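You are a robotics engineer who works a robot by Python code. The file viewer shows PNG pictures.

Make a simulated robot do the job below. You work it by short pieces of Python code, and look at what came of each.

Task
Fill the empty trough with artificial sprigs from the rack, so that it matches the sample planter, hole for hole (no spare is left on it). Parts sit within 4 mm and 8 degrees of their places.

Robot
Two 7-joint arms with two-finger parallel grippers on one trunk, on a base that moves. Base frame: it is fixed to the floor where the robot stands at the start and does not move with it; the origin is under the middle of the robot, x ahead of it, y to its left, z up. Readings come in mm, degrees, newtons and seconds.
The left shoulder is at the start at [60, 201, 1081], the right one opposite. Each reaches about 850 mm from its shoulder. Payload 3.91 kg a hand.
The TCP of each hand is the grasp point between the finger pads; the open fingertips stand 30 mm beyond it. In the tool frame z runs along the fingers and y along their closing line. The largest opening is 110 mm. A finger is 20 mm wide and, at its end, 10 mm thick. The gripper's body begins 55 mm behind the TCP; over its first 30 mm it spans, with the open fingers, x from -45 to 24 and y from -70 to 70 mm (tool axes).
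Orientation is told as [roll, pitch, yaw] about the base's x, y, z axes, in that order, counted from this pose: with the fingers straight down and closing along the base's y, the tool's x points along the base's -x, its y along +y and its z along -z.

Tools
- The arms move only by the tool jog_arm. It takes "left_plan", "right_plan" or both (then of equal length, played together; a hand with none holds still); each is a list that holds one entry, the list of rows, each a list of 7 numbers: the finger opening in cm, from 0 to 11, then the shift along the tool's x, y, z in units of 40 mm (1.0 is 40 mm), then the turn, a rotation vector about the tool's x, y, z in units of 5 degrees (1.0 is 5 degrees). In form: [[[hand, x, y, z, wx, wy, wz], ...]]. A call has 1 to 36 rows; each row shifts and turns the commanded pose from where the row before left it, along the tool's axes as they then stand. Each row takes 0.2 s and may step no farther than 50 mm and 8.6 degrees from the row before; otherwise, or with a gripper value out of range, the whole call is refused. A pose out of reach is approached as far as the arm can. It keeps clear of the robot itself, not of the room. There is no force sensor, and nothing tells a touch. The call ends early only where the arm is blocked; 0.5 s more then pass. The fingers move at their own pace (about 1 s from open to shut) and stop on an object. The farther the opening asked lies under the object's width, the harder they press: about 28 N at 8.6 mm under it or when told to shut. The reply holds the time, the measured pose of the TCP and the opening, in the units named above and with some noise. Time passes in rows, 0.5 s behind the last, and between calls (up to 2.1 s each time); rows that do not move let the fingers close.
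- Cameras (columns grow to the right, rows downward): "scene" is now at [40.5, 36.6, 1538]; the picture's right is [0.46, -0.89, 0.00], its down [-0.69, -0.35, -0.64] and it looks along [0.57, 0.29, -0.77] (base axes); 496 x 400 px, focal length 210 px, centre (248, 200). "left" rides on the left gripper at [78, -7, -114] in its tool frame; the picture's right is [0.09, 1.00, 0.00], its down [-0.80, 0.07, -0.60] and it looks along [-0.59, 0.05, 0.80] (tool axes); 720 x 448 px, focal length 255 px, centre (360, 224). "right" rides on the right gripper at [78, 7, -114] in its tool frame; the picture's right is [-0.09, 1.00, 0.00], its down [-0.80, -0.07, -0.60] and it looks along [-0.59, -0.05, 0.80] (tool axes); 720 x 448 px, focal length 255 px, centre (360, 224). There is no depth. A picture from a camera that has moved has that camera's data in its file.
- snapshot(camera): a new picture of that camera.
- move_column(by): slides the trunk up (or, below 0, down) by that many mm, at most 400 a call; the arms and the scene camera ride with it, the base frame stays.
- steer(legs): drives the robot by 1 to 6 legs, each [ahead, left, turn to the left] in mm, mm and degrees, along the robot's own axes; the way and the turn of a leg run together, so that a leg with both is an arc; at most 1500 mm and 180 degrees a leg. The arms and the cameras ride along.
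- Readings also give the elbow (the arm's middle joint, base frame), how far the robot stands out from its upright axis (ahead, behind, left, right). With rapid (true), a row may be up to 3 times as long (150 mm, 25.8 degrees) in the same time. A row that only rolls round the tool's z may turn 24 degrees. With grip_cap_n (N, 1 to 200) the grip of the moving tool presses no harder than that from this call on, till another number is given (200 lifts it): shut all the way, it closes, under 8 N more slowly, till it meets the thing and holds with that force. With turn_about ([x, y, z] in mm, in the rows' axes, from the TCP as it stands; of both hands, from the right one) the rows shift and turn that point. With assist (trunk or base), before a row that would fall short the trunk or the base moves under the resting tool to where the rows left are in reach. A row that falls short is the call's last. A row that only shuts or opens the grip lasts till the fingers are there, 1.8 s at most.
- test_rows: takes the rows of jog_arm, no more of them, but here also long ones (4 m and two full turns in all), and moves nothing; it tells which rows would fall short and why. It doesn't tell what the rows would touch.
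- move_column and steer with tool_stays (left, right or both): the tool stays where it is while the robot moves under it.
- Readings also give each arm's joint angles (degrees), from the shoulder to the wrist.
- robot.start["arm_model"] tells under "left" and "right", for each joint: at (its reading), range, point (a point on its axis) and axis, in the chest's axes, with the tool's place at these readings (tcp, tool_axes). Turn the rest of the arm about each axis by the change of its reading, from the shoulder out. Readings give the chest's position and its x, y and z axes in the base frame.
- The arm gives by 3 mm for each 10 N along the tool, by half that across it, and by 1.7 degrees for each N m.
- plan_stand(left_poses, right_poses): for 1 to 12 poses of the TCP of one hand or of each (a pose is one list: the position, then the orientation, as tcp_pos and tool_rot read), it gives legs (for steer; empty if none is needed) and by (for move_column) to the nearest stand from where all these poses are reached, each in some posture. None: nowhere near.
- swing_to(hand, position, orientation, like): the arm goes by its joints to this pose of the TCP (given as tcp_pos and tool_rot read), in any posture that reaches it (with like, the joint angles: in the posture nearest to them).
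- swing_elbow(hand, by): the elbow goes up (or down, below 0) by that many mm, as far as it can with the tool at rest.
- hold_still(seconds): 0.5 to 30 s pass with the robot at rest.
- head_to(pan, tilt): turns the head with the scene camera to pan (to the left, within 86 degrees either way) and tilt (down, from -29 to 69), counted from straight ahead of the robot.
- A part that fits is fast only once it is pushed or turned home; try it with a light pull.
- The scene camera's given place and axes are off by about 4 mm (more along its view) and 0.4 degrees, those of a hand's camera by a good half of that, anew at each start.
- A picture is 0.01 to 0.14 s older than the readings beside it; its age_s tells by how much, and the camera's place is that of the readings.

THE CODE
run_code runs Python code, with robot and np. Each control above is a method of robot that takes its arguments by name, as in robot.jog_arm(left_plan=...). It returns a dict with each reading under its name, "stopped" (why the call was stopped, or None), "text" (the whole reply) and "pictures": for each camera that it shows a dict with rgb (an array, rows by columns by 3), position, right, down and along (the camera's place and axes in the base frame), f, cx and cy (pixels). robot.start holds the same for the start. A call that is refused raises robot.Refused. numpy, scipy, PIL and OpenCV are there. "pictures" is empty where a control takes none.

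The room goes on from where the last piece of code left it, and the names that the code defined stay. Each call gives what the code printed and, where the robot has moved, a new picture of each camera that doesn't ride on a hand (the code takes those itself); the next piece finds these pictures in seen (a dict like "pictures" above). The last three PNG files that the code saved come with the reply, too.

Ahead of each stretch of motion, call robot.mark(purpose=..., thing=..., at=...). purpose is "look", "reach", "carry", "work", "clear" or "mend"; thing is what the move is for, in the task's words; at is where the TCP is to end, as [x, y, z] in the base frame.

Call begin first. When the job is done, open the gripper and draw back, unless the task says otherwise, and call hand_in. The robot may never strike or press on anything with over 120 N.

Request:
begin()

```text
The code runs in /workdir/runs/start0.
time_s: 0.0
left_tcp_pos: [277.1, 390.4, 1204.0]
left_tool_rot: [-0.1, 0.1, 0.0]
left_opening: 109.9
left_joint angles: [18.6, -14.1, 1.5, 95.6, -18.8, 92.3, -18.9]
left_elbow: [-19.5, 288.8, 1397.3]
right_tcp_pos: [374.9, 39.6, 1172.3]
right_tool_rot: [0.0, 0.1, 0.0]
right_opening: 110.1
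right_joint angles: [-45.6, 28.0, 0.8, 81.0, -14.1, 85.9, 49.3]
right_elbow: [171.4, -197.8, 1398.6]
trunk travel left (down, up): [-525.0, 65.0]
robot x, y, heading: [0.5, 1.9, -0.1]
stands out: [428.0, 287.0, 461.0, 298.0]
chest position: [1.5, 2.2, 1080.8]
chest axes: [[1.0, 0.0, -0.001], [0.0, 1.0, -0.0009], [0.001, 0.0009, 1.0]]
head pan, tilt: [27.1, 50.4]
at 0 s; pictures: scene
```

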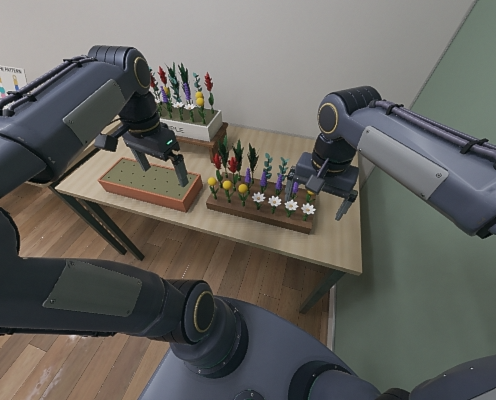

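```python
import numpy as np, cv2
from PIL import Image
print({k:v for k,v in robot.start.items() if k not in('pictures','text')})
def save(p,name,s=2,box=None):
    im=p['rgb']
    if box: im=im[box[1]:box[3],box[0]:box[2]]
    Image.fromarray(im).resize((int(im.shape[1]*s),int(im.shape[0]*s)),Image.LANCZOS).save(name)
P0={}
for c in ['scene','left','right']:
    r=robot.snapshot(camera=c); P0[c]=r['pictures'][c]
    print({k:v for k,v in P0[c].items() if k!='rgb'})
    save(P0[c],c+'0.png',3 if c=='scene' else 2)
```

```text
{'stopped': None, 'time_s': 0.0, 'left_tcp_pos': [277.1, 390.4, 1204.0], 'left_tool_rot': [-0.1, 0.1, 0.0], 'left_opening': 109.9, 'left_joint angles': [18.6, -14.1, 1.5, 95.6, -18.8, 92.3, -18.9], 'left_elbow': [-19.5, 288.8, 1397.3], 'right_tcp_pos': [374.9, 39.6, 1172.3], 'right_tool_rot': [0.0, 0.1, 0.0], 'right_opening': 110.1, 'right_joint angles': [-45.6, 28.0, 0.8, 81.0, -14.1, 85.9, 49.3], 'right_elbow': [171.4, -197.8, 1398.6], 'trunk travel left (down, up)': [-525.0, 65.0], 'robot x, y, heading': [0.5, 1.9, -0.1], 'stands out': [428.0, 287.0, 461.0, 298.0], 'chest position': [1.5, 2.2, 1080.8], 'chest axes': [[1.0, 0.0, -0.001], [0.0, 1.0, -0.0009], [0.001, 0.0009, 1.0]], 'head pan, tilt': [27.1, 50.4], 'arm_model': {'left': {'at': [18.56, -14.15, 1.51, 95.63, -18.78, 92.27, -18.85], 'range': [[-129.0, 129.0], [-84.0, 118.0], [-147.0, 147.0], [2.0, 152.0], [-164.0, 164.0], [-115.0, 115.0], [-172.0, 172.0]], 'point': [[59.1, 145.4, -150.8], [58.9, 200.5, 0.5], [35.3, 226.7, 95.5], [-19.7, 287.9, 317.4], [74.7, 320.1, 321.4], [275.3, 388.6, 330.1], [275.4, 388.7, 260.1]], 'axis': [[-0.0009, 0.3421, 0.9397], [-0.3179, 0.8908, -0.3246], [0.2326, -0.2586, -0.9376], [-0.2935, 0.9004, -0.3212], [-0.9456, -0.3228, -0.0409], [-0.3231, 0.9464, 0.0005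], [-0.001, -0.0008, 1.0]], 'slides': [False, False, False, False, False, False, False], 'tcp': [275.5, 388.8, 125.1], 'tool_axes': [[-1.0, 0.0, -0.001], [0.0, 1.0, 0.0008], [0.001, 0.0008, -1.0]]}, 'right': {'at': [-45.62, 28.0, 0.85, 81.0, -14.1, 85.95, 49.28], 'range': [[-129.0, 129.0], [-84.0, 118.0], [-147.0, 147.0], [2.0, 152.0], [-164.0, 164.0], [-115.0, 115.0], [-172.0, 172.0]], 'point': [[59.1, -147.0, -151.0], [58.9, -202.3, 0.1], [92.1, -201.2, 95.9], [169.6, -198.4, 319.5], [234.6, -122.9, 312.5], [372.7, 37.5, 297.8], [372.7, 37.5, 227.8]], 'axis': [[0.0009, 0.3437, -0.9391], [-0.715, 0.6568, 0.2397], [0.3274, 0.0116, 0.9448], [-0.724, 0.6456, 0.243], [0.6509, 0.756, -0.0693], [-0.7579, 0.6524, -0.0001], [0.001, 0.001, -1.0]], 'slides': [False, False, False, False, False, False, False], 'tcp': [372.9, 37.7, 92.8], 'tool_axes': [[-1.0, 0.0001, -0.001], [0.0001, 1.0, 0.001], [0.001, 0.001, -1.0]]}}}
{'position': array([  40.5,   36.6, 1538. ]), 'right': array([ 4.552e-01, -8.904e-01,  3.000e-04]), 'down': array([-0.6863, -0.3511, -0.637 ]), 'along': array([ 0.5672,  0.2898, -0.7709]), 'f': 210.0, 'cx': 248.0, 'cy': 200.0, 'age_s': 0.031}
{'position': array([ 201.3,  382.8, 1319.1]), 'right': array([-8.97e-02,  9.96e-01, -2.00e-04]), 'down': array([0.801 , 0.0722, 0.5944]), 'along': array([ 0.592 ,  0.0531, -0.8041]), 'f': 255.1, 'cx': 360.0, 'cy': 224.0, 'age_s': 0.041}
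{'position': array([ 297.6,   46.3, 1285.9]), 'right': array([ 0.0883,  0.9961, -0.0015]), 'down': array([ 0.8022, -0.0702,  0.5929]), 'along': array([ 0.5906, -0.0536, -0.8053]), 'f': 255.1, 'cx': 360.0, 'cy': 224.0, 'age_s': 0.016}
at 0 s; pictures: scene0.png, left0.png, right0.png
```

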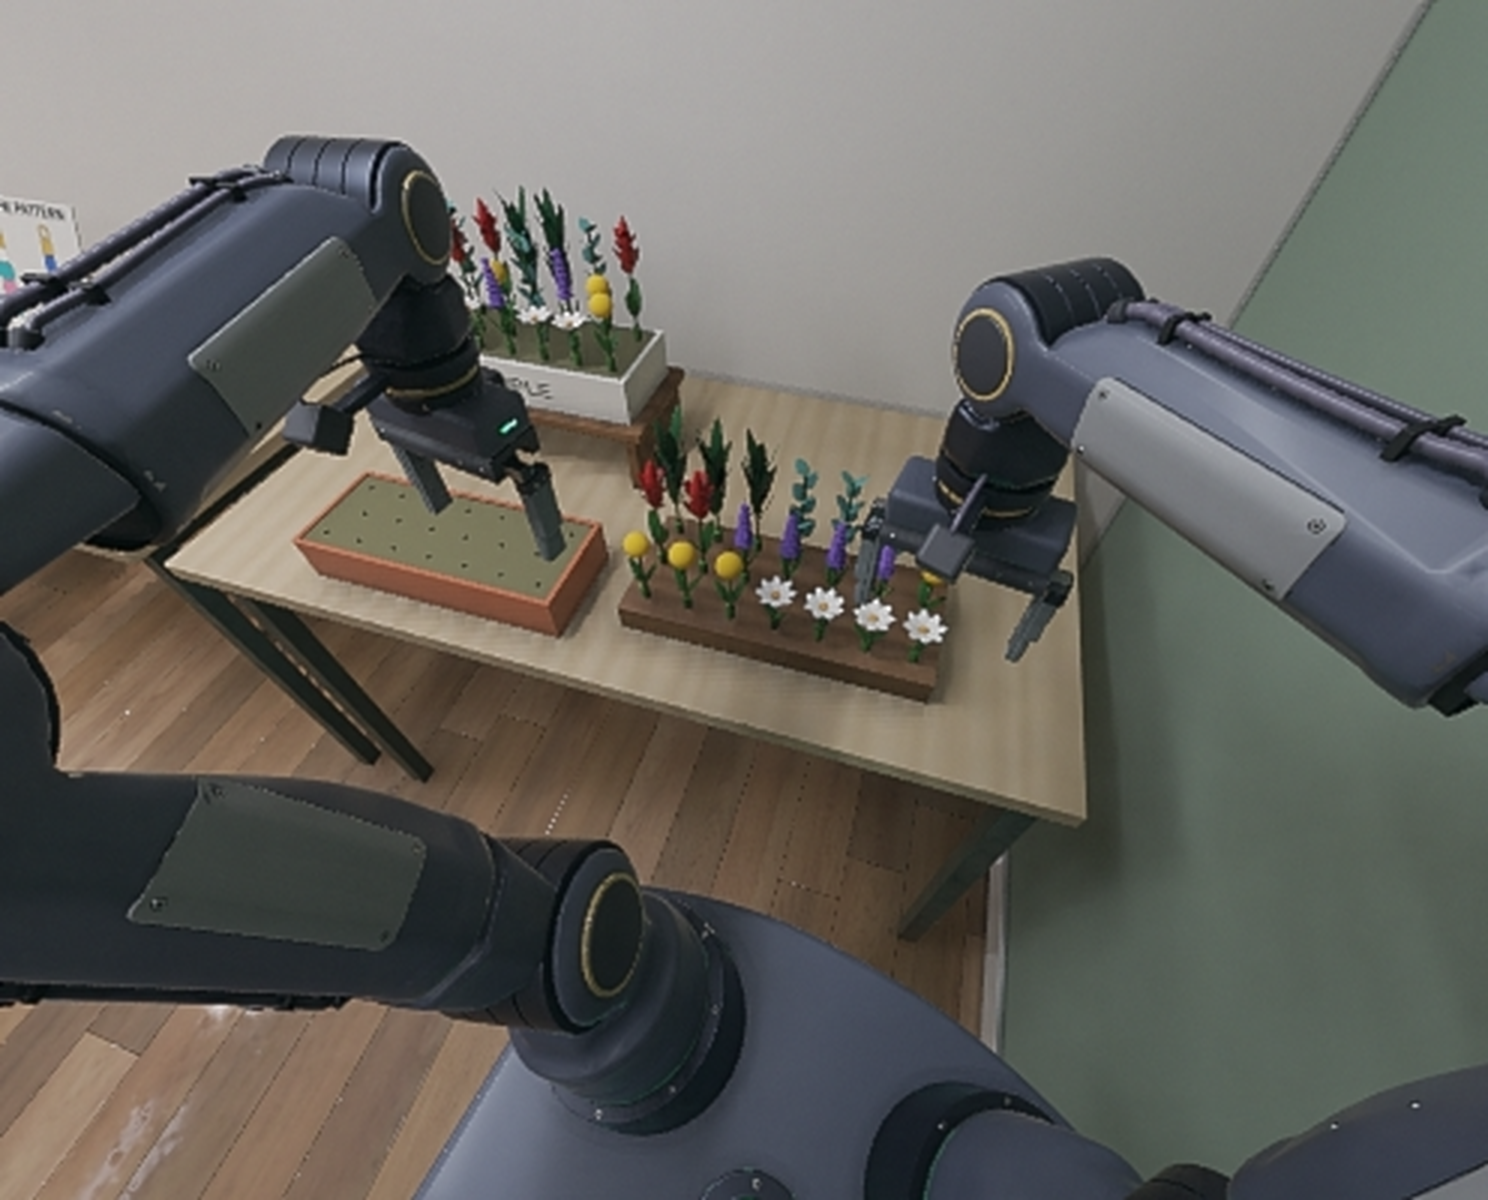

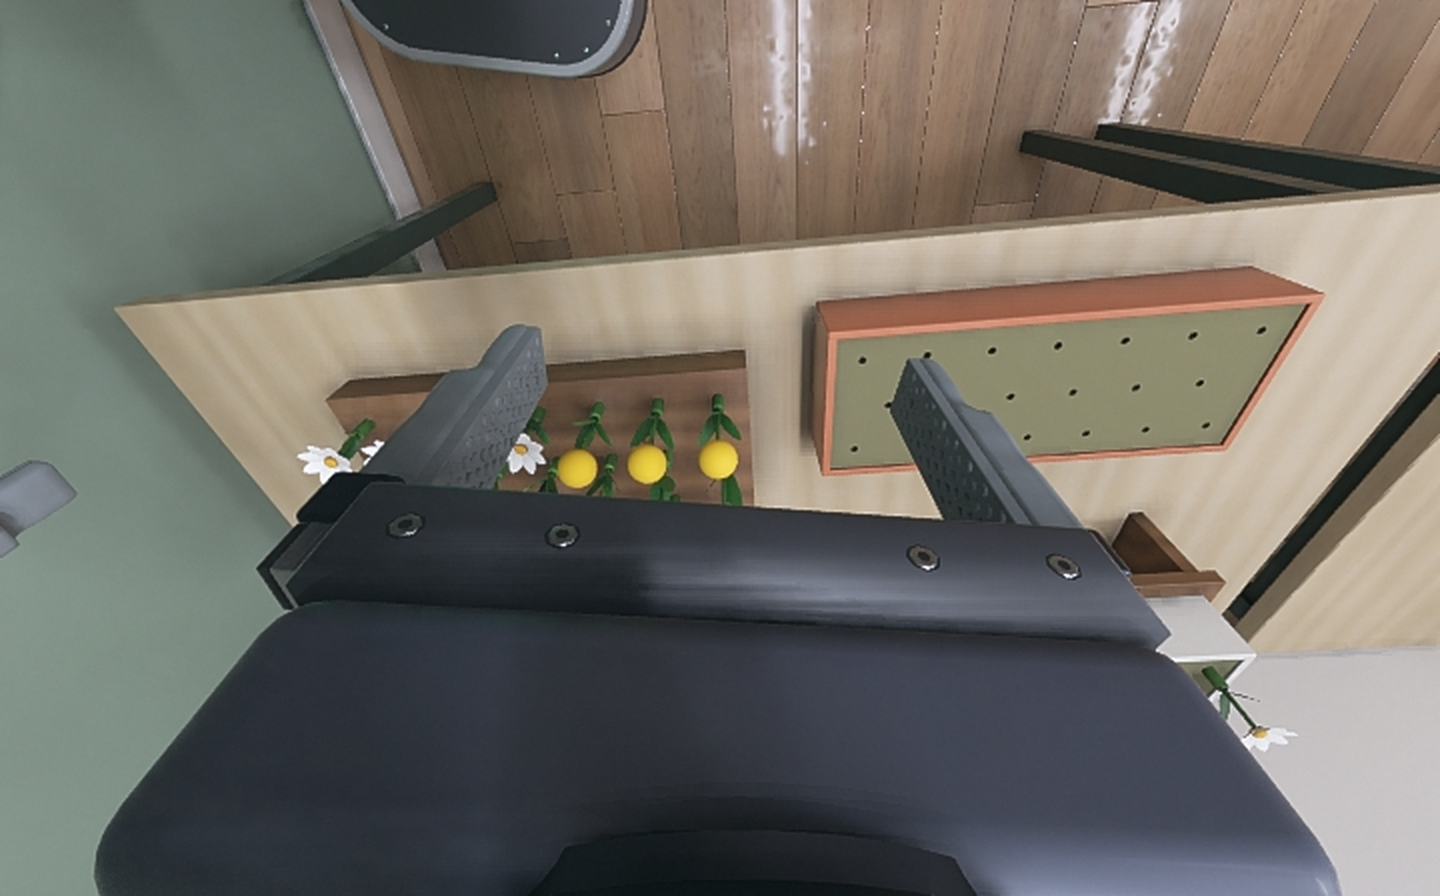

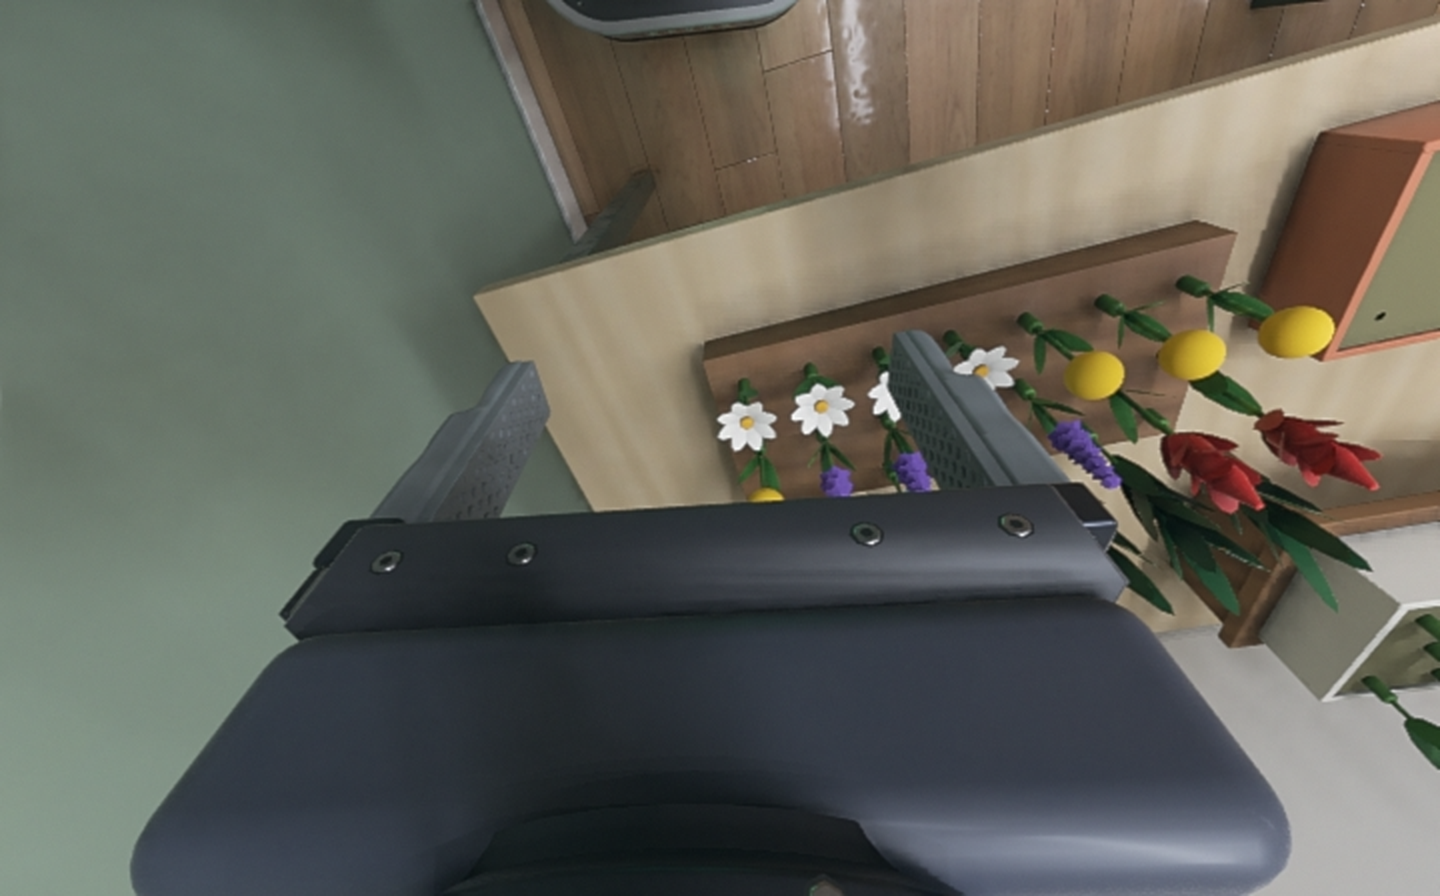

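```python
save(P0['scene'],'a.png',10,(135,50,245,170))
save(P0['scene'],'b.png',10,(195,125,330,245))
save(P0['left'],'c.png',5,(390,120,680,260))
```

```text
at 0 s; pictures: a.png, b.png, c.png
```

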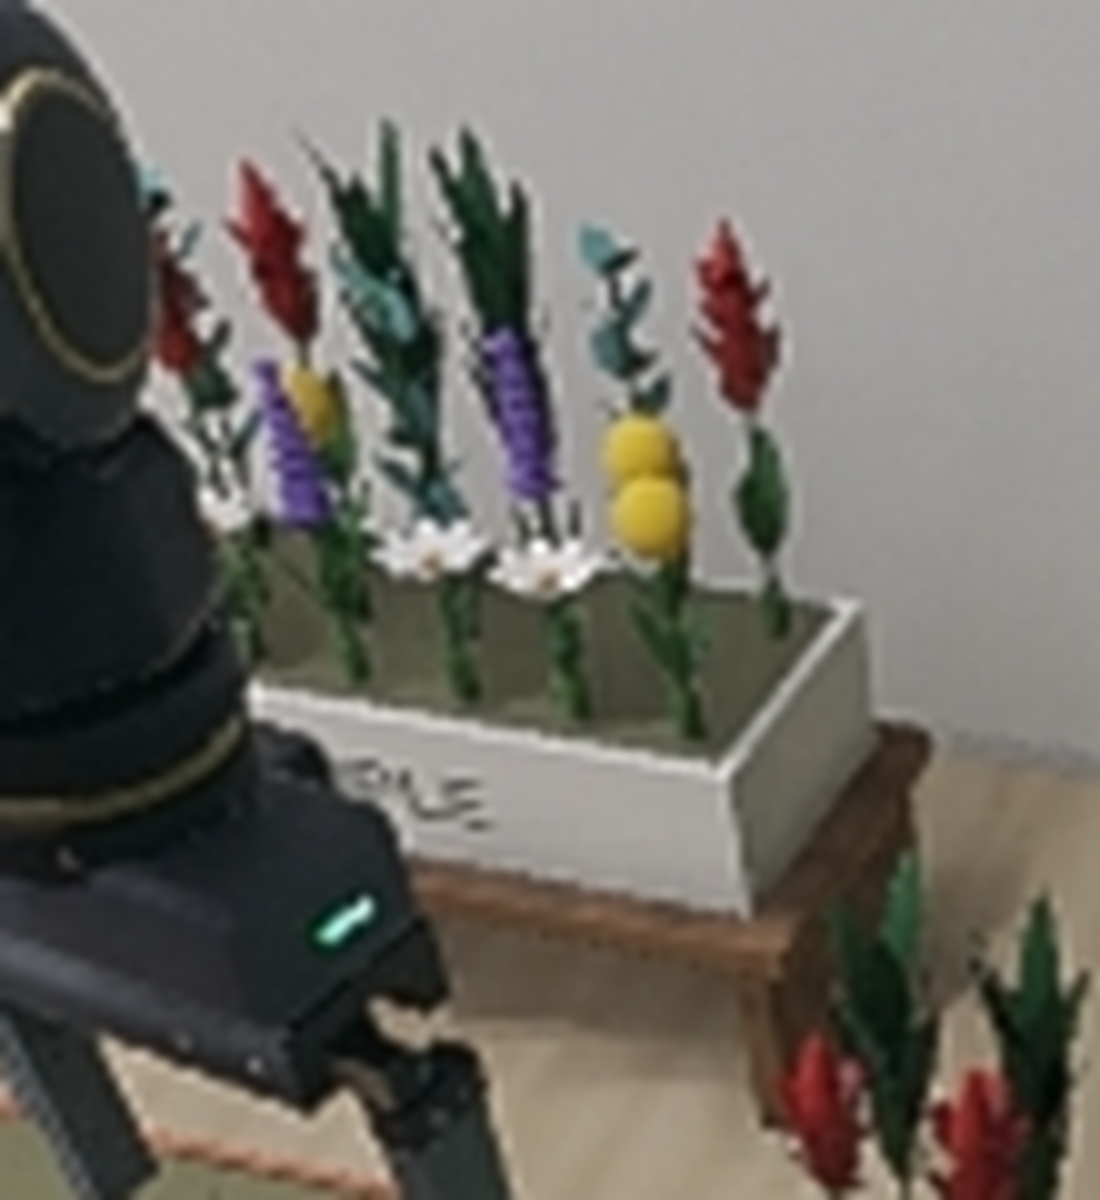

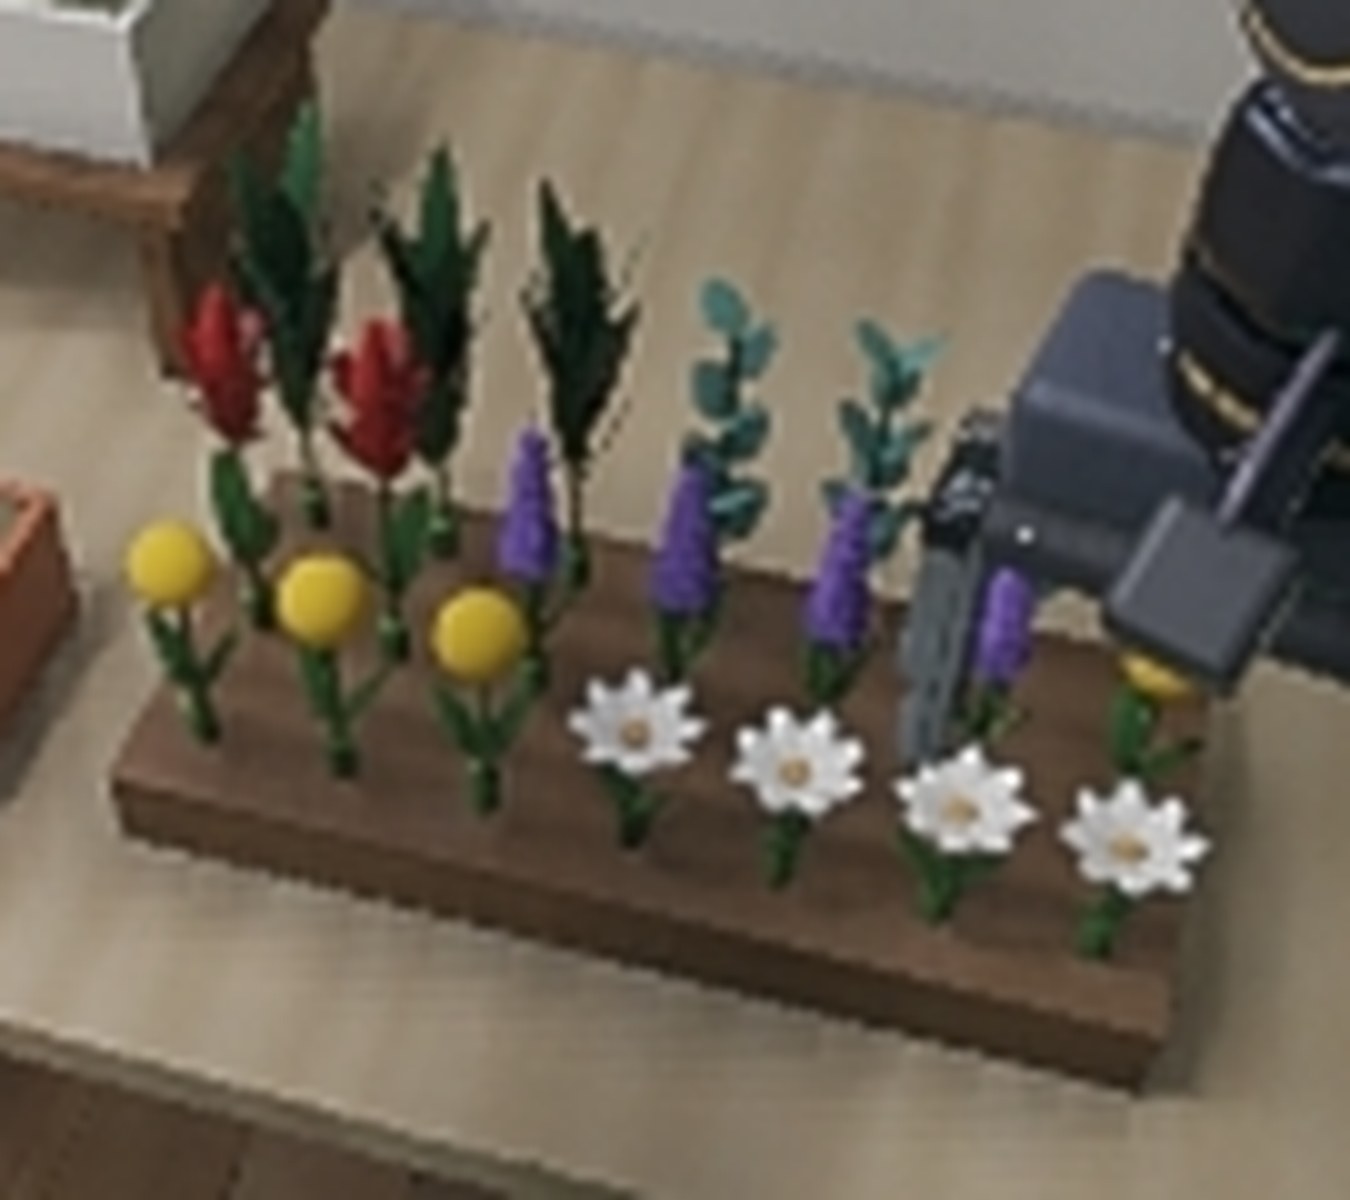

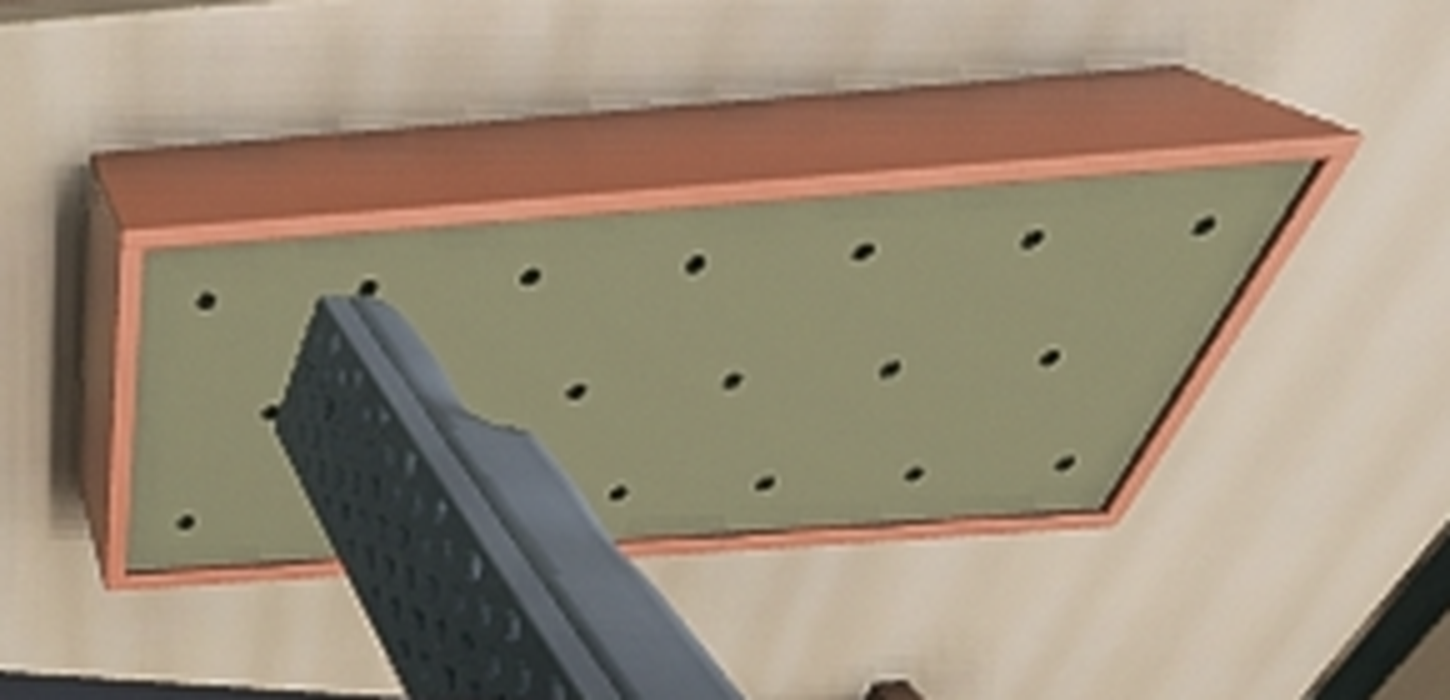

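```python
def ray(p,u,v):
    d=p['along']+p['right']*(u-p['cx'])/p['f']+p['down']*(v-p['cy'])/p['f']
    return np.array(p['position'],float),d/np.linalg.norm(d)
def tri(obs):
    A=np.zeros((3,3));b=np.zeros(3);R=[]
    for p,u,v in obs:
        o,d=ray(p,u,v);M=np.eye(3)-np.outer(d,d);A+=M;b+=M@o;R.append((o,M))
    X=np.linalg.solve(A,b)
    return X.round(1),[round(float(np.linalg.norm(M@(X-o))),1) for o,M in R]
def onz(p,u,v,z):
    o,d=ray(p,u,v);return o+d*(z-o[2])/d[2]
def proj(p,X):
    d=np.array(X,float)-p['position']
    z=d@p['along']
    return np.stack([p['cx']+p['f']*(d@p['right'])/z,p['cy']+p['f']*(d@p['down'])/z],-1)
S,L,R_=P0['scene'],P0['left'],P0['right']
print('table corner',tri([(S,1085/3,820/3),(L,115/2,307/2),(R_,475/2,295/2)]))
print('trough top front right',tri([(S,552/3,605/3),(L,390+122/5,120+232/5),(R_,1423/2,143/2)]))
print('trough top front left',tri([(S,294/3,541/3),(L,390+1360/5,120+133/5)]))
print('trough top back right',tri([(S,601/3,521/3),(L,390+107/5,120+588/5),(R_,1325/2,360/2)]))
print('trough top back left',tri([(S,367/3,472/3),(L,390+1113/5,120+522/5)]))
print('trough bottom front right',tri([(S,559/3,636/3),(L,390+92/5,120+157/5),(R_,1322/2,132/2)]))
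print('rack top front left',tri([(S,195+11.2,125+77.5),(L,747/2,367/2),(R_,1236/2,233/2)]))
print('rack top front right',tri([(S,195+116.5,125+103.5),(L,327/2,400/2),(R_,703/2,359/2)]))
print('Y1 head',tri([(S,195+17,125+56.3),(L,718/2,459/2),(R_,1296/2,331/2)]))
print('Y2 head',tri([(S,195+32.2,125+60),(L,647/2,464/2),(R_,1192/2,355/2)]))
print('Y3 head',tri([(S,195+48,125+63.3),(L,577/2,468/2),(R_,1093/2,375/2)]))
print('D4 head',tri([(S,195+63.6,125+73.3),(L,521/2,451/2),(R_,981/2,371/2)]))
print('D7 head',tri([(S,195+112.8,125+84.8),(L,329/2,461/2),(R_,747/2,423/2)]))
print('R1 tip',tri([(S,195+21.5,125+28.5),(R_,1378/2,489/2)]))
print('R2 tip',tri([(S,195+38,125+32),(R_,1262/2,507/2)]))
print('L3 tip',tri([(S,195+53.3,125+43),(R_,1117/2,484/2)]))
print('G1 tip',tri([(S,195+31,125+10),(R_,1337/2,611/2)]))
print('sample top front right',tri([(S,135+72.5,50+77.5),(R_,1400/2,605/2)]))
print('sample top back right',tri([(S,135+86,50+60),(R_,1325/2,699/2)]))
```

```text
table corner (array([ 437.3, -182.6,  844.5]), [3.4, 2.3, 1.7])
trough top front right (array([376. , 489.3, 909.4]), [6.6, 4.2, 3.1])
trough top front left (array([292.3, 829.7, 952.4]), [2.6, 2.6])
trough top back right (array([530.8, 519. , 911.4]), [6.5, 3.2, 3.4])
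trough top back left (array([445.5, 878.1, 935.1]), [3.4, 3.4])
trough bottom front right (array([374.5, 491.1, 841.9]), [5.6, 2.9, 3.4])
rack top front left (array([431.7, 428.3, 877.1]), [5.5, 3.8, 2.0])
rack top front right (array([500.2,  15.2, 883.8]), [5.9, 2.4, 4.5])
Y1 head (array([466.1, 404.8, 978.1]), [4.7, 1.6, 3.2])
Y2 head (array([476.7, 345.1, 978.2]), [3.8, 1.6, 2.2])
Y3 head (array([486.8, 285.2, 978.6]), [4.9, 2.1, 2.9])
D4 head (array([496.7, 226.1, 945.7]), [3.9, 0.6, 3.5])
D7 head (array([523.5,  49.3, 949.8]), [4.5, 2.5, 2.6])
R1 tip (array([ 531.6,  416.2, 1058.7]), [2.9, 2.9])
R2 tip (array([ 537.2,  350.8, 1062.5]), [3.1, 3.1])
L3 tip (array([ 550.1,  296.8, 1021.8]), [3.9, 3.9])
G1 tip (array([ 624.4,  430.5, 1077.1]), [2.5, 2.5])
sample top front right (array([ 708.8,  582.3, 1020.3]), [2.9, 2.9])
sample top back right (array([ 861.8,  607.6, 1023.6]), [4.5, 4.5])
at 0 s; pictures: none, as the robot has not moved
```

```python
save(P0['right'],'a.png',6,(490,100,720,320))
save(P0['left'],'b.png',8,(240,165,400,260))
save(P0['right'],'c.png',8,(340,150,520,260))
```

```text
at 0 s; pictures: a.png, b.png, c.png
```

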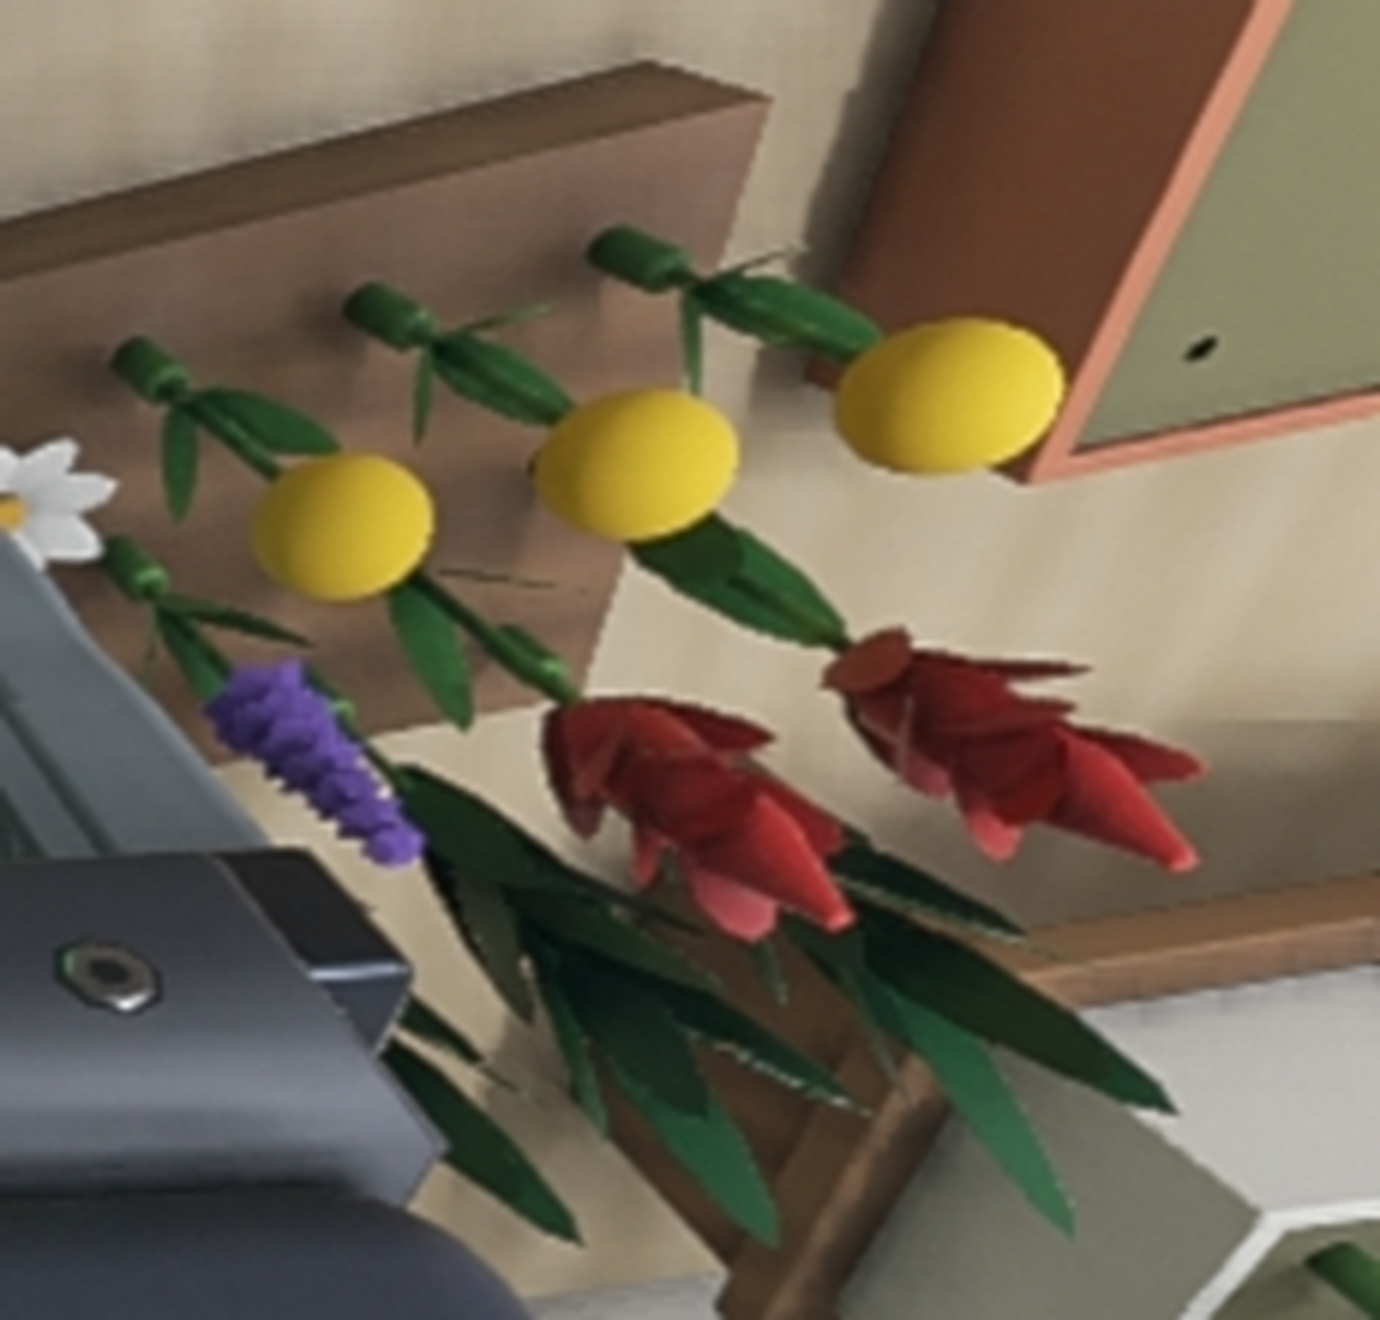

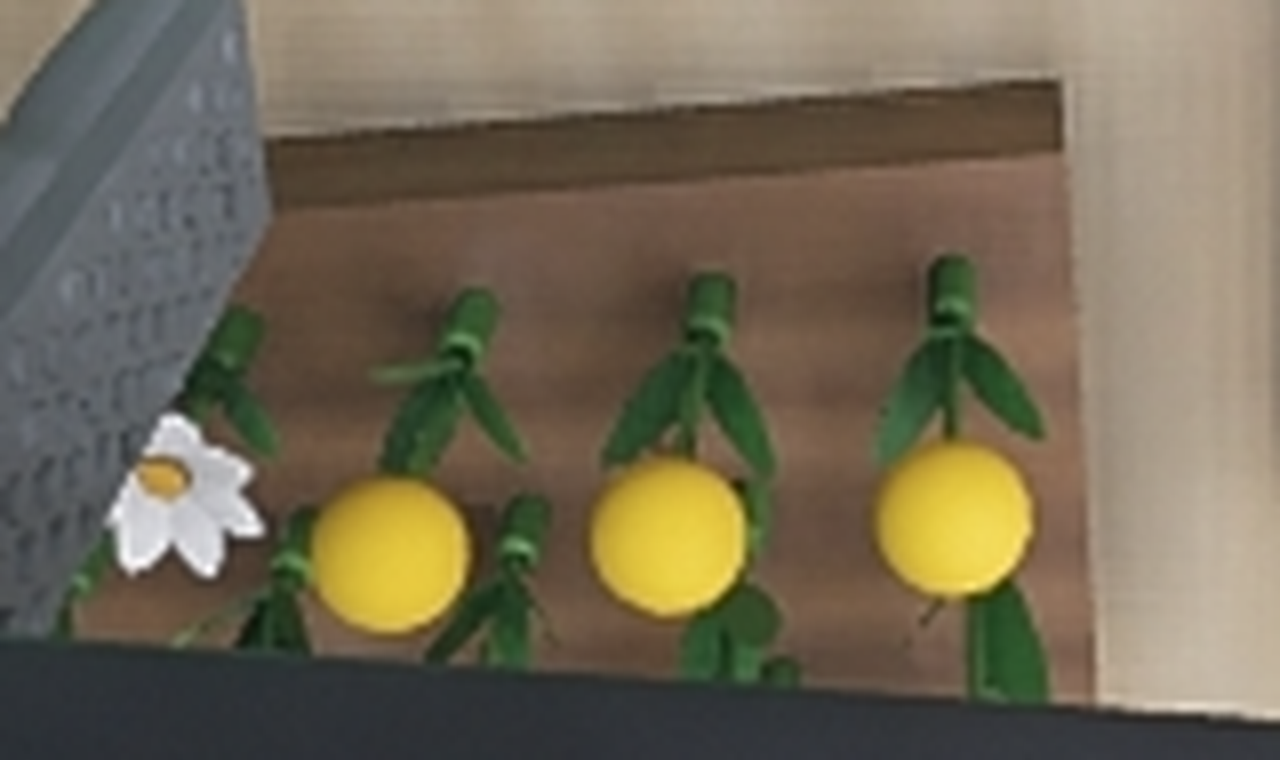

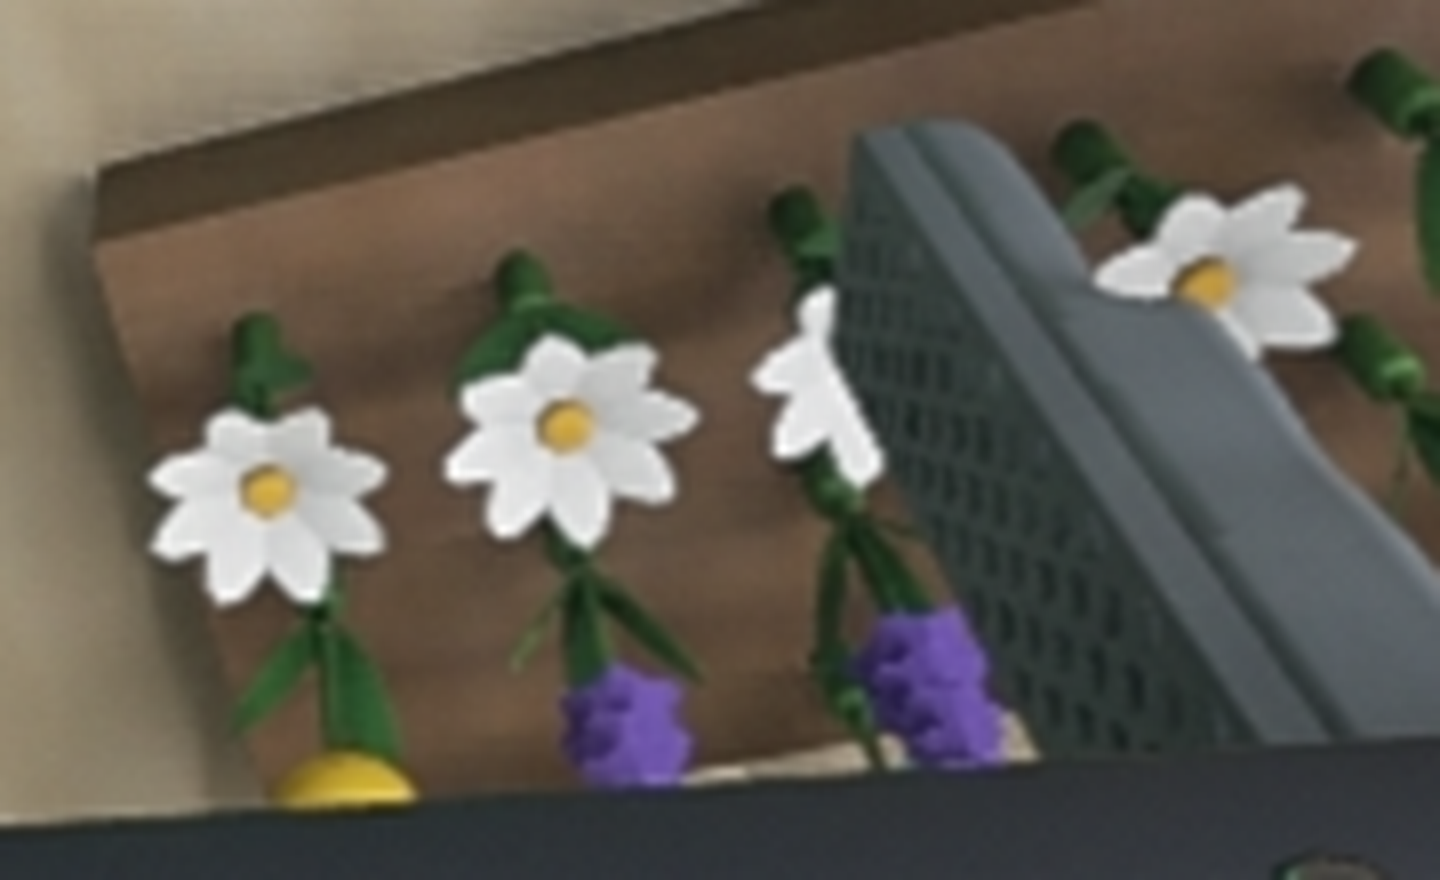

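```python
from scipy.spatial.transform import Rotation as Rot
from scipy.optimize import least_squares
np.set_printoptions(suppress=True,precision=2,linewidth=150)
def blob(p,u,v,r=4):
    g=p['rgb'].astype(float).mean(2)
    u0,v0=int(round(u)),int(round(v))
    w=g[v0-r:v0+r+1,u0-r:u0+r+1]
    bg=np.median(w); a=np.clip(bg*0.85-w,0,None)
    yy,xx=np.mgrid[-r:r+1,-r:r+1]
    return u0+(a*xx).sum()/a.sum()+.5,v0+(a*yy).sum()/a.sum()+.5
hl={(0,0):(206,301),(0,2):(530,276),(0,3):(695,264),(0,4):(863,251),(0,5):(1033,239),(0,6):(1204,225),(1,2):(576,391),(1,3):(733,380),(1,4):(889,369),(1,5):(1049,357),(2,0):(186,522),(2,3):(618,493),(2,4):(765,483),(2,5):(914,473),(2,6):(1064,463)}
print('hole00',tri([(L,390+206/5,120+301/5),(S,538/3,585/3)]))
print('hole20',tri([(L,390+186/5,120+522/5),(R_,490+1201/6,100+348/6)]))
for k,(u,v) in hl.items():
    print(k,onz(L,*blob(L,390+u/5-.5,120+v/5-.5),906))
print('rack')
for n,(u,v) in dict(Y1=(615,250),Y2=(368,305),Y3=(133,358),L3=(120,553)).items(): print(n,onz(R_,490+u/6,100+v/6,878))
for n,(u,v) in dict(D7=(256,335),D6=(521,272),D5=(795,210),D4=(1080,145)).items(): print(n,onz(R_,340+u/8,150+v/8,878))
for n,(u,v) in dict(Y1=(953,275),Y2=(712,292),Y3=(473,308),R2=(526,513)).items(): print(n,onz(L,240+u/8,165+v/8,878))
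for n,(u,v) in dict(Y1=(207,737),Y2=(344,770),D7=(1095,948),R1=(265,622),R2=(398,655),G1=(320,520),G2=(445,550),G3=(577,583)).items(): print(n,onz(S,195+u/10,125+v/10,878))
print(tri([(R_,490+615/6,100+250/6),(L,240+953/8,165+275/8)]),tri([(R_,490+672/6,100+273/6),(L,240+952/8,165+318/8)]))
print(tri([(R_,1296/2,331/2),(L,718/2,459/2)]),tri([(R_,1236/2,233/2),(L,747/2,367/2)]))
```

```text
hole00 (array([398.8, 526.7, 909.2]), [3.0, 3.0])
hole20 (array([496. , 546.2, 903.1]), [0.2, 0.2])
(0, 0) [397.28 528.33 906.  ]
(0, 2) [377.73 639.79 906.  ]
(0, 3) [367.82 695.58 906.  ]
(0, 4) [358.02 751.64 906.  ]
(0, 5) [348.29 807.33 906.  ]
(0, 6) [338.38 863.04 906.  ]
(1, 2) [421.62 676.07 906.  ]
(1, 3) [411.83 732.03 906.  ]
(1, 4) [401.82 787.71 906.  ]
(1, 5) [391.87 843.53 906.  ]
(2, 0) [494.63 545.32 906.  ]
(2, 3) [465.11 712.48 906.  ]
(2, 4) [455.42 768.12 906.  ]
(2, 5) [445.78 824.05 906.  ]
(2, 6) [435.73 879.76 906.  ]
rack
Y1 [466.06 404.7  878.  ]
Y2 [475.86 344.41 878.  ]
Y3 [485.8  284.57 878.  ]
L3 [548.97 296.96 878.  ]
D7 [526.45  47.27 878.  ]
D6 [515.7  106.95 878.  ]
D5 [505.8 166.2 878. ]
D4 [495.79 225.36 878.  ]
Y1 [464.99 404.67 878.  ]
Y2 [475.41 344.53 878.  ]
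Y3 [485.61 284.22 878.  ]
R2 [550.55 295.23 878.  ]
Y1 [471.98 405.69 878.  ]
Y2 [482.5  346.91 878.  ]
D7 [536.93  50.21 878.  ]
R1 [537.76 418.44 878.  ]
R2 [547.11 358.24 878.  ]
G1 [602.31 429.4  878.  ]
G2 [611.19 370.46 878.  ]
G3 [619.61 309.49 878.  ]
(array([465.8, 404.8, 877.6]), [0.5, 0.5]) (array([465.3, 404.5, 897.8]), [0.0, 0.0])
(array([465. , 404.7, 975.6]), [0.7, 0.7]) (array([430.3, 429.8, 873.4]), [0.7, 0.7])
at 0 s; pictures: none, as the robot has not moved
```

```python
A=np.radians(9.8)
U=np.array([np.cos(A),np.sin(A),0]);V=np.array([-np.sin(A),np.cos(A),0]);Z=np.array([0,0,1.])
TM=np.stack([U,V,Z],1)
def W(u,v,z): return TM@np.array([u,v,z],float)
def T(X): return np.array(X,float)@TM
R0=np.diag([-1.,1,-1])
def rpy2R(r): return Rot.from_euler('xyz',r,degrees=True).as_matrix()@R0
def R2rpy(R): return Rot.from_matrix(R@R0.T).as_euler('xyz',degrees=True)
def ori(tilt,yaw=0): return rpy2R([0,-tilt,9.8+yaw])
AM=robot.start['arm_model']
def fk(h,q):
    m=AM[h];R=np.eye(3);t=np.zeros(3);pts=[]
    for i in range(7):
        a=np.array(m['axis'][i]);a=a/np.linalg.norm(a);p=np.array(m['point'][i])
        pts.append(R@p+t)
        Ri=Rot.from_rotvec(a*np.radians(q[i]-m['at'][i])).as_matrix()
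        t=R@(p-Ri@p)+t;R=R@Ri
    return R@np.array(m['tcp'])+t,R@np.array(m['tool_axes']).T,np.array(pts)
def ik(h,p,R,q0,w=0.02):
    rg=np.array(AM[h]['range'])
    def f(q):
        a,b,_=fk(h,q)
        return np.r_[a-p,Rot.from_matrix(b@R.T).as_rotvec()*300,(q-q0)*w]
    s=least_squares(f,np.clip(q0,rg[:,0]+1,rg[:,1]-1),bounds=(rg[:,0],rg[:,1]))
    return s.x,np.linalg.norm(s.fun[:6])
print(ori(45)[:,2])
for uv in [(720/3,895/3),(850/3,935/3),(950/3,1010/3),(1040/3,1100/3)]:
    print('chest edge',onz(S,*uv,900),onz(S,*uv,800))
print('legs',T(onz(S,428/3,778/3,0)),T(onz(S,375/3,762/3,0)),T(onz(S,908/3,938/3,0)),'table left',T(onz(S,166/3,567/3,843)),'wall',T(onz(S,800/3,390/3,843)),T(onz(S,1005/3,900/3,0)))
q0=np.array(AM['right']['at'])
for bu,bv,cz in [(90,550,1081),(110,560,1081),(60,560,1000)]:
    print(bu,bv,cz)
    for u,v,z,t in [(656,-42,1110,30),(656,320,1040,30),(656,320,1130,30),(580,793,1130,30),(580,453,1060,30),(515,320,912,45),(515,-42,912,45),(468,793,940,45),(468,453,940,45)]:
        q,e=ik('right',np.array([u-bu,v-bv,z-cz]),rpy2R([0,-t,0]),q0)
        print('  ',(u,v,z,t),q.round(),round(e,1),fk('right',q)[2][3].round())
```

```text
[ 0.7   0.12 -0.71]
chest edge [176.85 131.67 900.  ] [198.22 146.57 800.  ]
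chest edge [200.84   9.74 900.  ] [225.97   5.53 800.  ]
chest edge [185.5  -87.11 900.  ] [ 208.23 -106.5   800.  ]
chest edge [ 158.67 -166.95  900.  ] [ 177.19 -198.85  800.  ]
legs [ 452.56 1004.73    0.  ] [ 449.23 1163.32    0.  ] [ 447.95 -223.1     0.  ] table left [ 398.74 1043.78  843.  ] wall [1141.14  253.82  843.  ] [ 591.39 -422.86    0.  ]
90 550 1081
   (656, -42, 1110, 30) [ 37.  35.   3.  46.   1.  64. -41.] 0.0 [ 212. -408.  220.]
   (656, 320, 1040, 30) [-11.  25. -10.  98. -30.  30.  19.] 0.0 [ 201. -282.  296.]
   (656, 320, 1130, 30) [-15.  20. -11.  89. -24.  45.  14.] 0.0 [ 168. -284.  310.]
   (580, 793, 1130, 30) [-59.  62.  -8.  46. -30.  72.  60.] 0.0 [211. -14. 236.]
   (580, 453, 1060, 30) [-36.  22. -13. 109. -43.  36.  52.] 0.0 [ 163. -240.  320.]
   (515, 320, 912, 45) [-27.  38. -41. 140. -12. -38.   7.] 0.0 [ 241. -205.  285.]
   (515, -42, 912, 45) [ 37.  35. -31.  93. -98. -45.  56.] 0.0 [ 213. -408.  219.]
   (468, 793, 940, 45) [-85.  72. -27.  85. -41.  37. 103.] 0.0 [ 85.  61. 210.]
   (468, 453, 940, 45) [  -5.   38.   27.  144. -126.   60.  138.] 0.0 [ 265. -276.  258.]
110 560 1081
   (656, -42, 1110, 30) [ 39.  33.   2.  49.   4.  63. -44.] 0.0 [ 200. -408.  228.]
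   (656, 320, 1040, 30) [-11.  22. -11. 102. -30.  29.  19.] 0.0 [ 184. -288.  302.]
   (656, 320, 1130, 30) [-16.  16. -12.  93. -24.  44.  13.] 0.0 [ 148. -290.  314.]
   (580, 793, 1130, 30) [-61.  58.  -8.  54. -31.  70.  63.] 0.0 [198. -28. 254.]
   (580, 453, 1060, 30) [-36.  19. -13. 113. -45.  35.  53.] 0.0 [ 147. -252.  323.]
   (515, 320, 912, 45) [-24.  35. -41. 143. -14. -41.   5.] 0.0 [ 237. -224.  287.]
   (515, -42, 912, 45) [ 40.  35. -32.  93. -99. -48.  55.] 0.0 [ 207. -414.  219.]
   (468, 793, 940, 45) [-89.  70. -28.  90. -40.  36. 105.] 0.0 [ 66.  58. 216.]
   (468, 453, 940, 45) [  -4.   37.   28.  148. -126.   62.  141.] 0.0 [ 262. -280.  259.]
60 560 1000
   (656, -42, 1110, 30) [ 33.  51.   8.   2.  -7.  91. -37.] 5.6 [ 279. -408.  153.]
   (656, 320, 1040, 30) [-11.  24.  -8.  83. -23.  45.  11.] 0.0 [ 195. -283.  299.]
   (656, 320, 1130, 30) [-15.  23.  -8.  70. -21.  61.   8.] 0.0 [ 184. -279.  305.]
   (580, 793, 1130, 30) [-56.  69.  -9.  18. -27.  90.  47.] 0.0 [233.   3. 204.]
   (580, 453, 1060, 30) [-33.  20.  -9.  95. -34.  49.  38.] 0.0 [ 155. -254.  320.]
   (515, 320, 912, 45) [-45.  22. -55. 133. -19. -14.  11.] 0.0 [ 151. -225.  325.]
   (515, -42, 912, 45) [-80. -62. -86.  86. -69.  48. -18.] 0.0 [   6. -532.   51.]
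   (468, 793, 940, 45) [-77.  61. -18.  83. -48.  46.  96.] 0.0 [127.   9. 255.]
   (468, 453, 940, 45) [ -26.   16.    4.  137. -103.   37.  116.] 0.0 [ 143. -275.  319.]
at 0 s; pictures: none, as the robot has not moved
```

```python
st=dict(robot.start)
def upd(r,show=True):
    global st
    st.update({k:v for k,v in r.items() if k not in('pictures','text')})
    if r.get('stopped'): print('STOPPED',r['stopped'])
    return r
def pose(h): return np.array(st[h+'_tcp_pos'],float),rpy2R(st[h+'_tool_rot'])
def leg_to(u,v,hd=9.8):
    x,y,h=st['robot x, y, heading'];d=W(u,v,0)[:2]-[x,y];h_=np.radians(h)
    d=np.array([[np.cos(h_),np.sin(h_)],[-np.sin(h_),np.cos(h_)]])@d
    t=np.radians(hd-h)
    if abs(t)>1e-4:
        d=np.linalg.solve(np.array([[np.sin(t),-(1-np.cos(t))],[1-np.cos(t),np.sin(t)]])/t,d)
    return [float(d[0]),float(d[1]),float(hd-h)]
lg=leg_to(80,550);print(lg)
robot.mark(purpose='reach',thing='sprigs in the rack',at=W(455,588,1172).round().tolist())
r=upd(robot.steer(legs=[lg]));print(r['text'])
```

```text
[31.624604853526044, 553.6892151497034, 9.9]
time_s: 3.5
left_tcp_pos: [193.2, 986.4, 1205.7]
left_tool_rot: [-0.2, 0.0, 9.6]
left_opening: 109.9
left_joint angles: [18.6, -14.1, 1.5, 95.6, -18.7, 92.4, -18.9]
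left_elbow: [-84.2, 837.5, 1399.4]
right_tcp_pos: [347.6, 657.4, 1172.2]
right_tool_rot: [-0.2, 0.1, 9.6]
right_opening: 110.1
right_joint angles: [-45.6, 28.1, 0.9, 80.9, -14.1, 86.1, 49.3]
right_elbow: [188.3, 390.0, 1400.6]
trunk travel left (down, up): [-525.0, 65.0]
robot x, y, heading: [-15.3, 557.0, 9.8]
stands out: [428.0, 287.0, 461.0, 298.0]
chest position: [-14.6, 555.5, 1081.9]
chest axes: [[0.9859, 0.1672, -0.001], [-0.1672, 0.9859, -0.0011], [0.0009, 0.0012, 1.0]]
head pan, tilt: [27.1, 50.4]
at 3 s; pictures: scene
```

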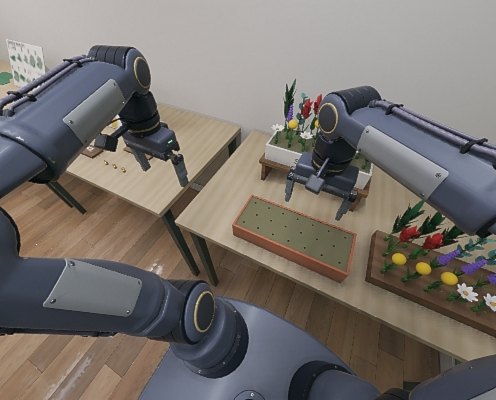

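```python
def snap(c):
    r=upd(robot.snapshot(camera=c));p=r['pictures'][c]
    p=dict(p)
    if c!='scene': p['tcp'],p['R']=pose(c)
    return p
P1={c:snap(c) for c in['scene','left','right']}
save(P1['scene'],'a.png',6,(220,60,496,330));save(P1['left'],'b.png',2);save(P1['right'],'c.png',2)
```

```text
at 3 s; pictures: a.png, b.png, c.png
```

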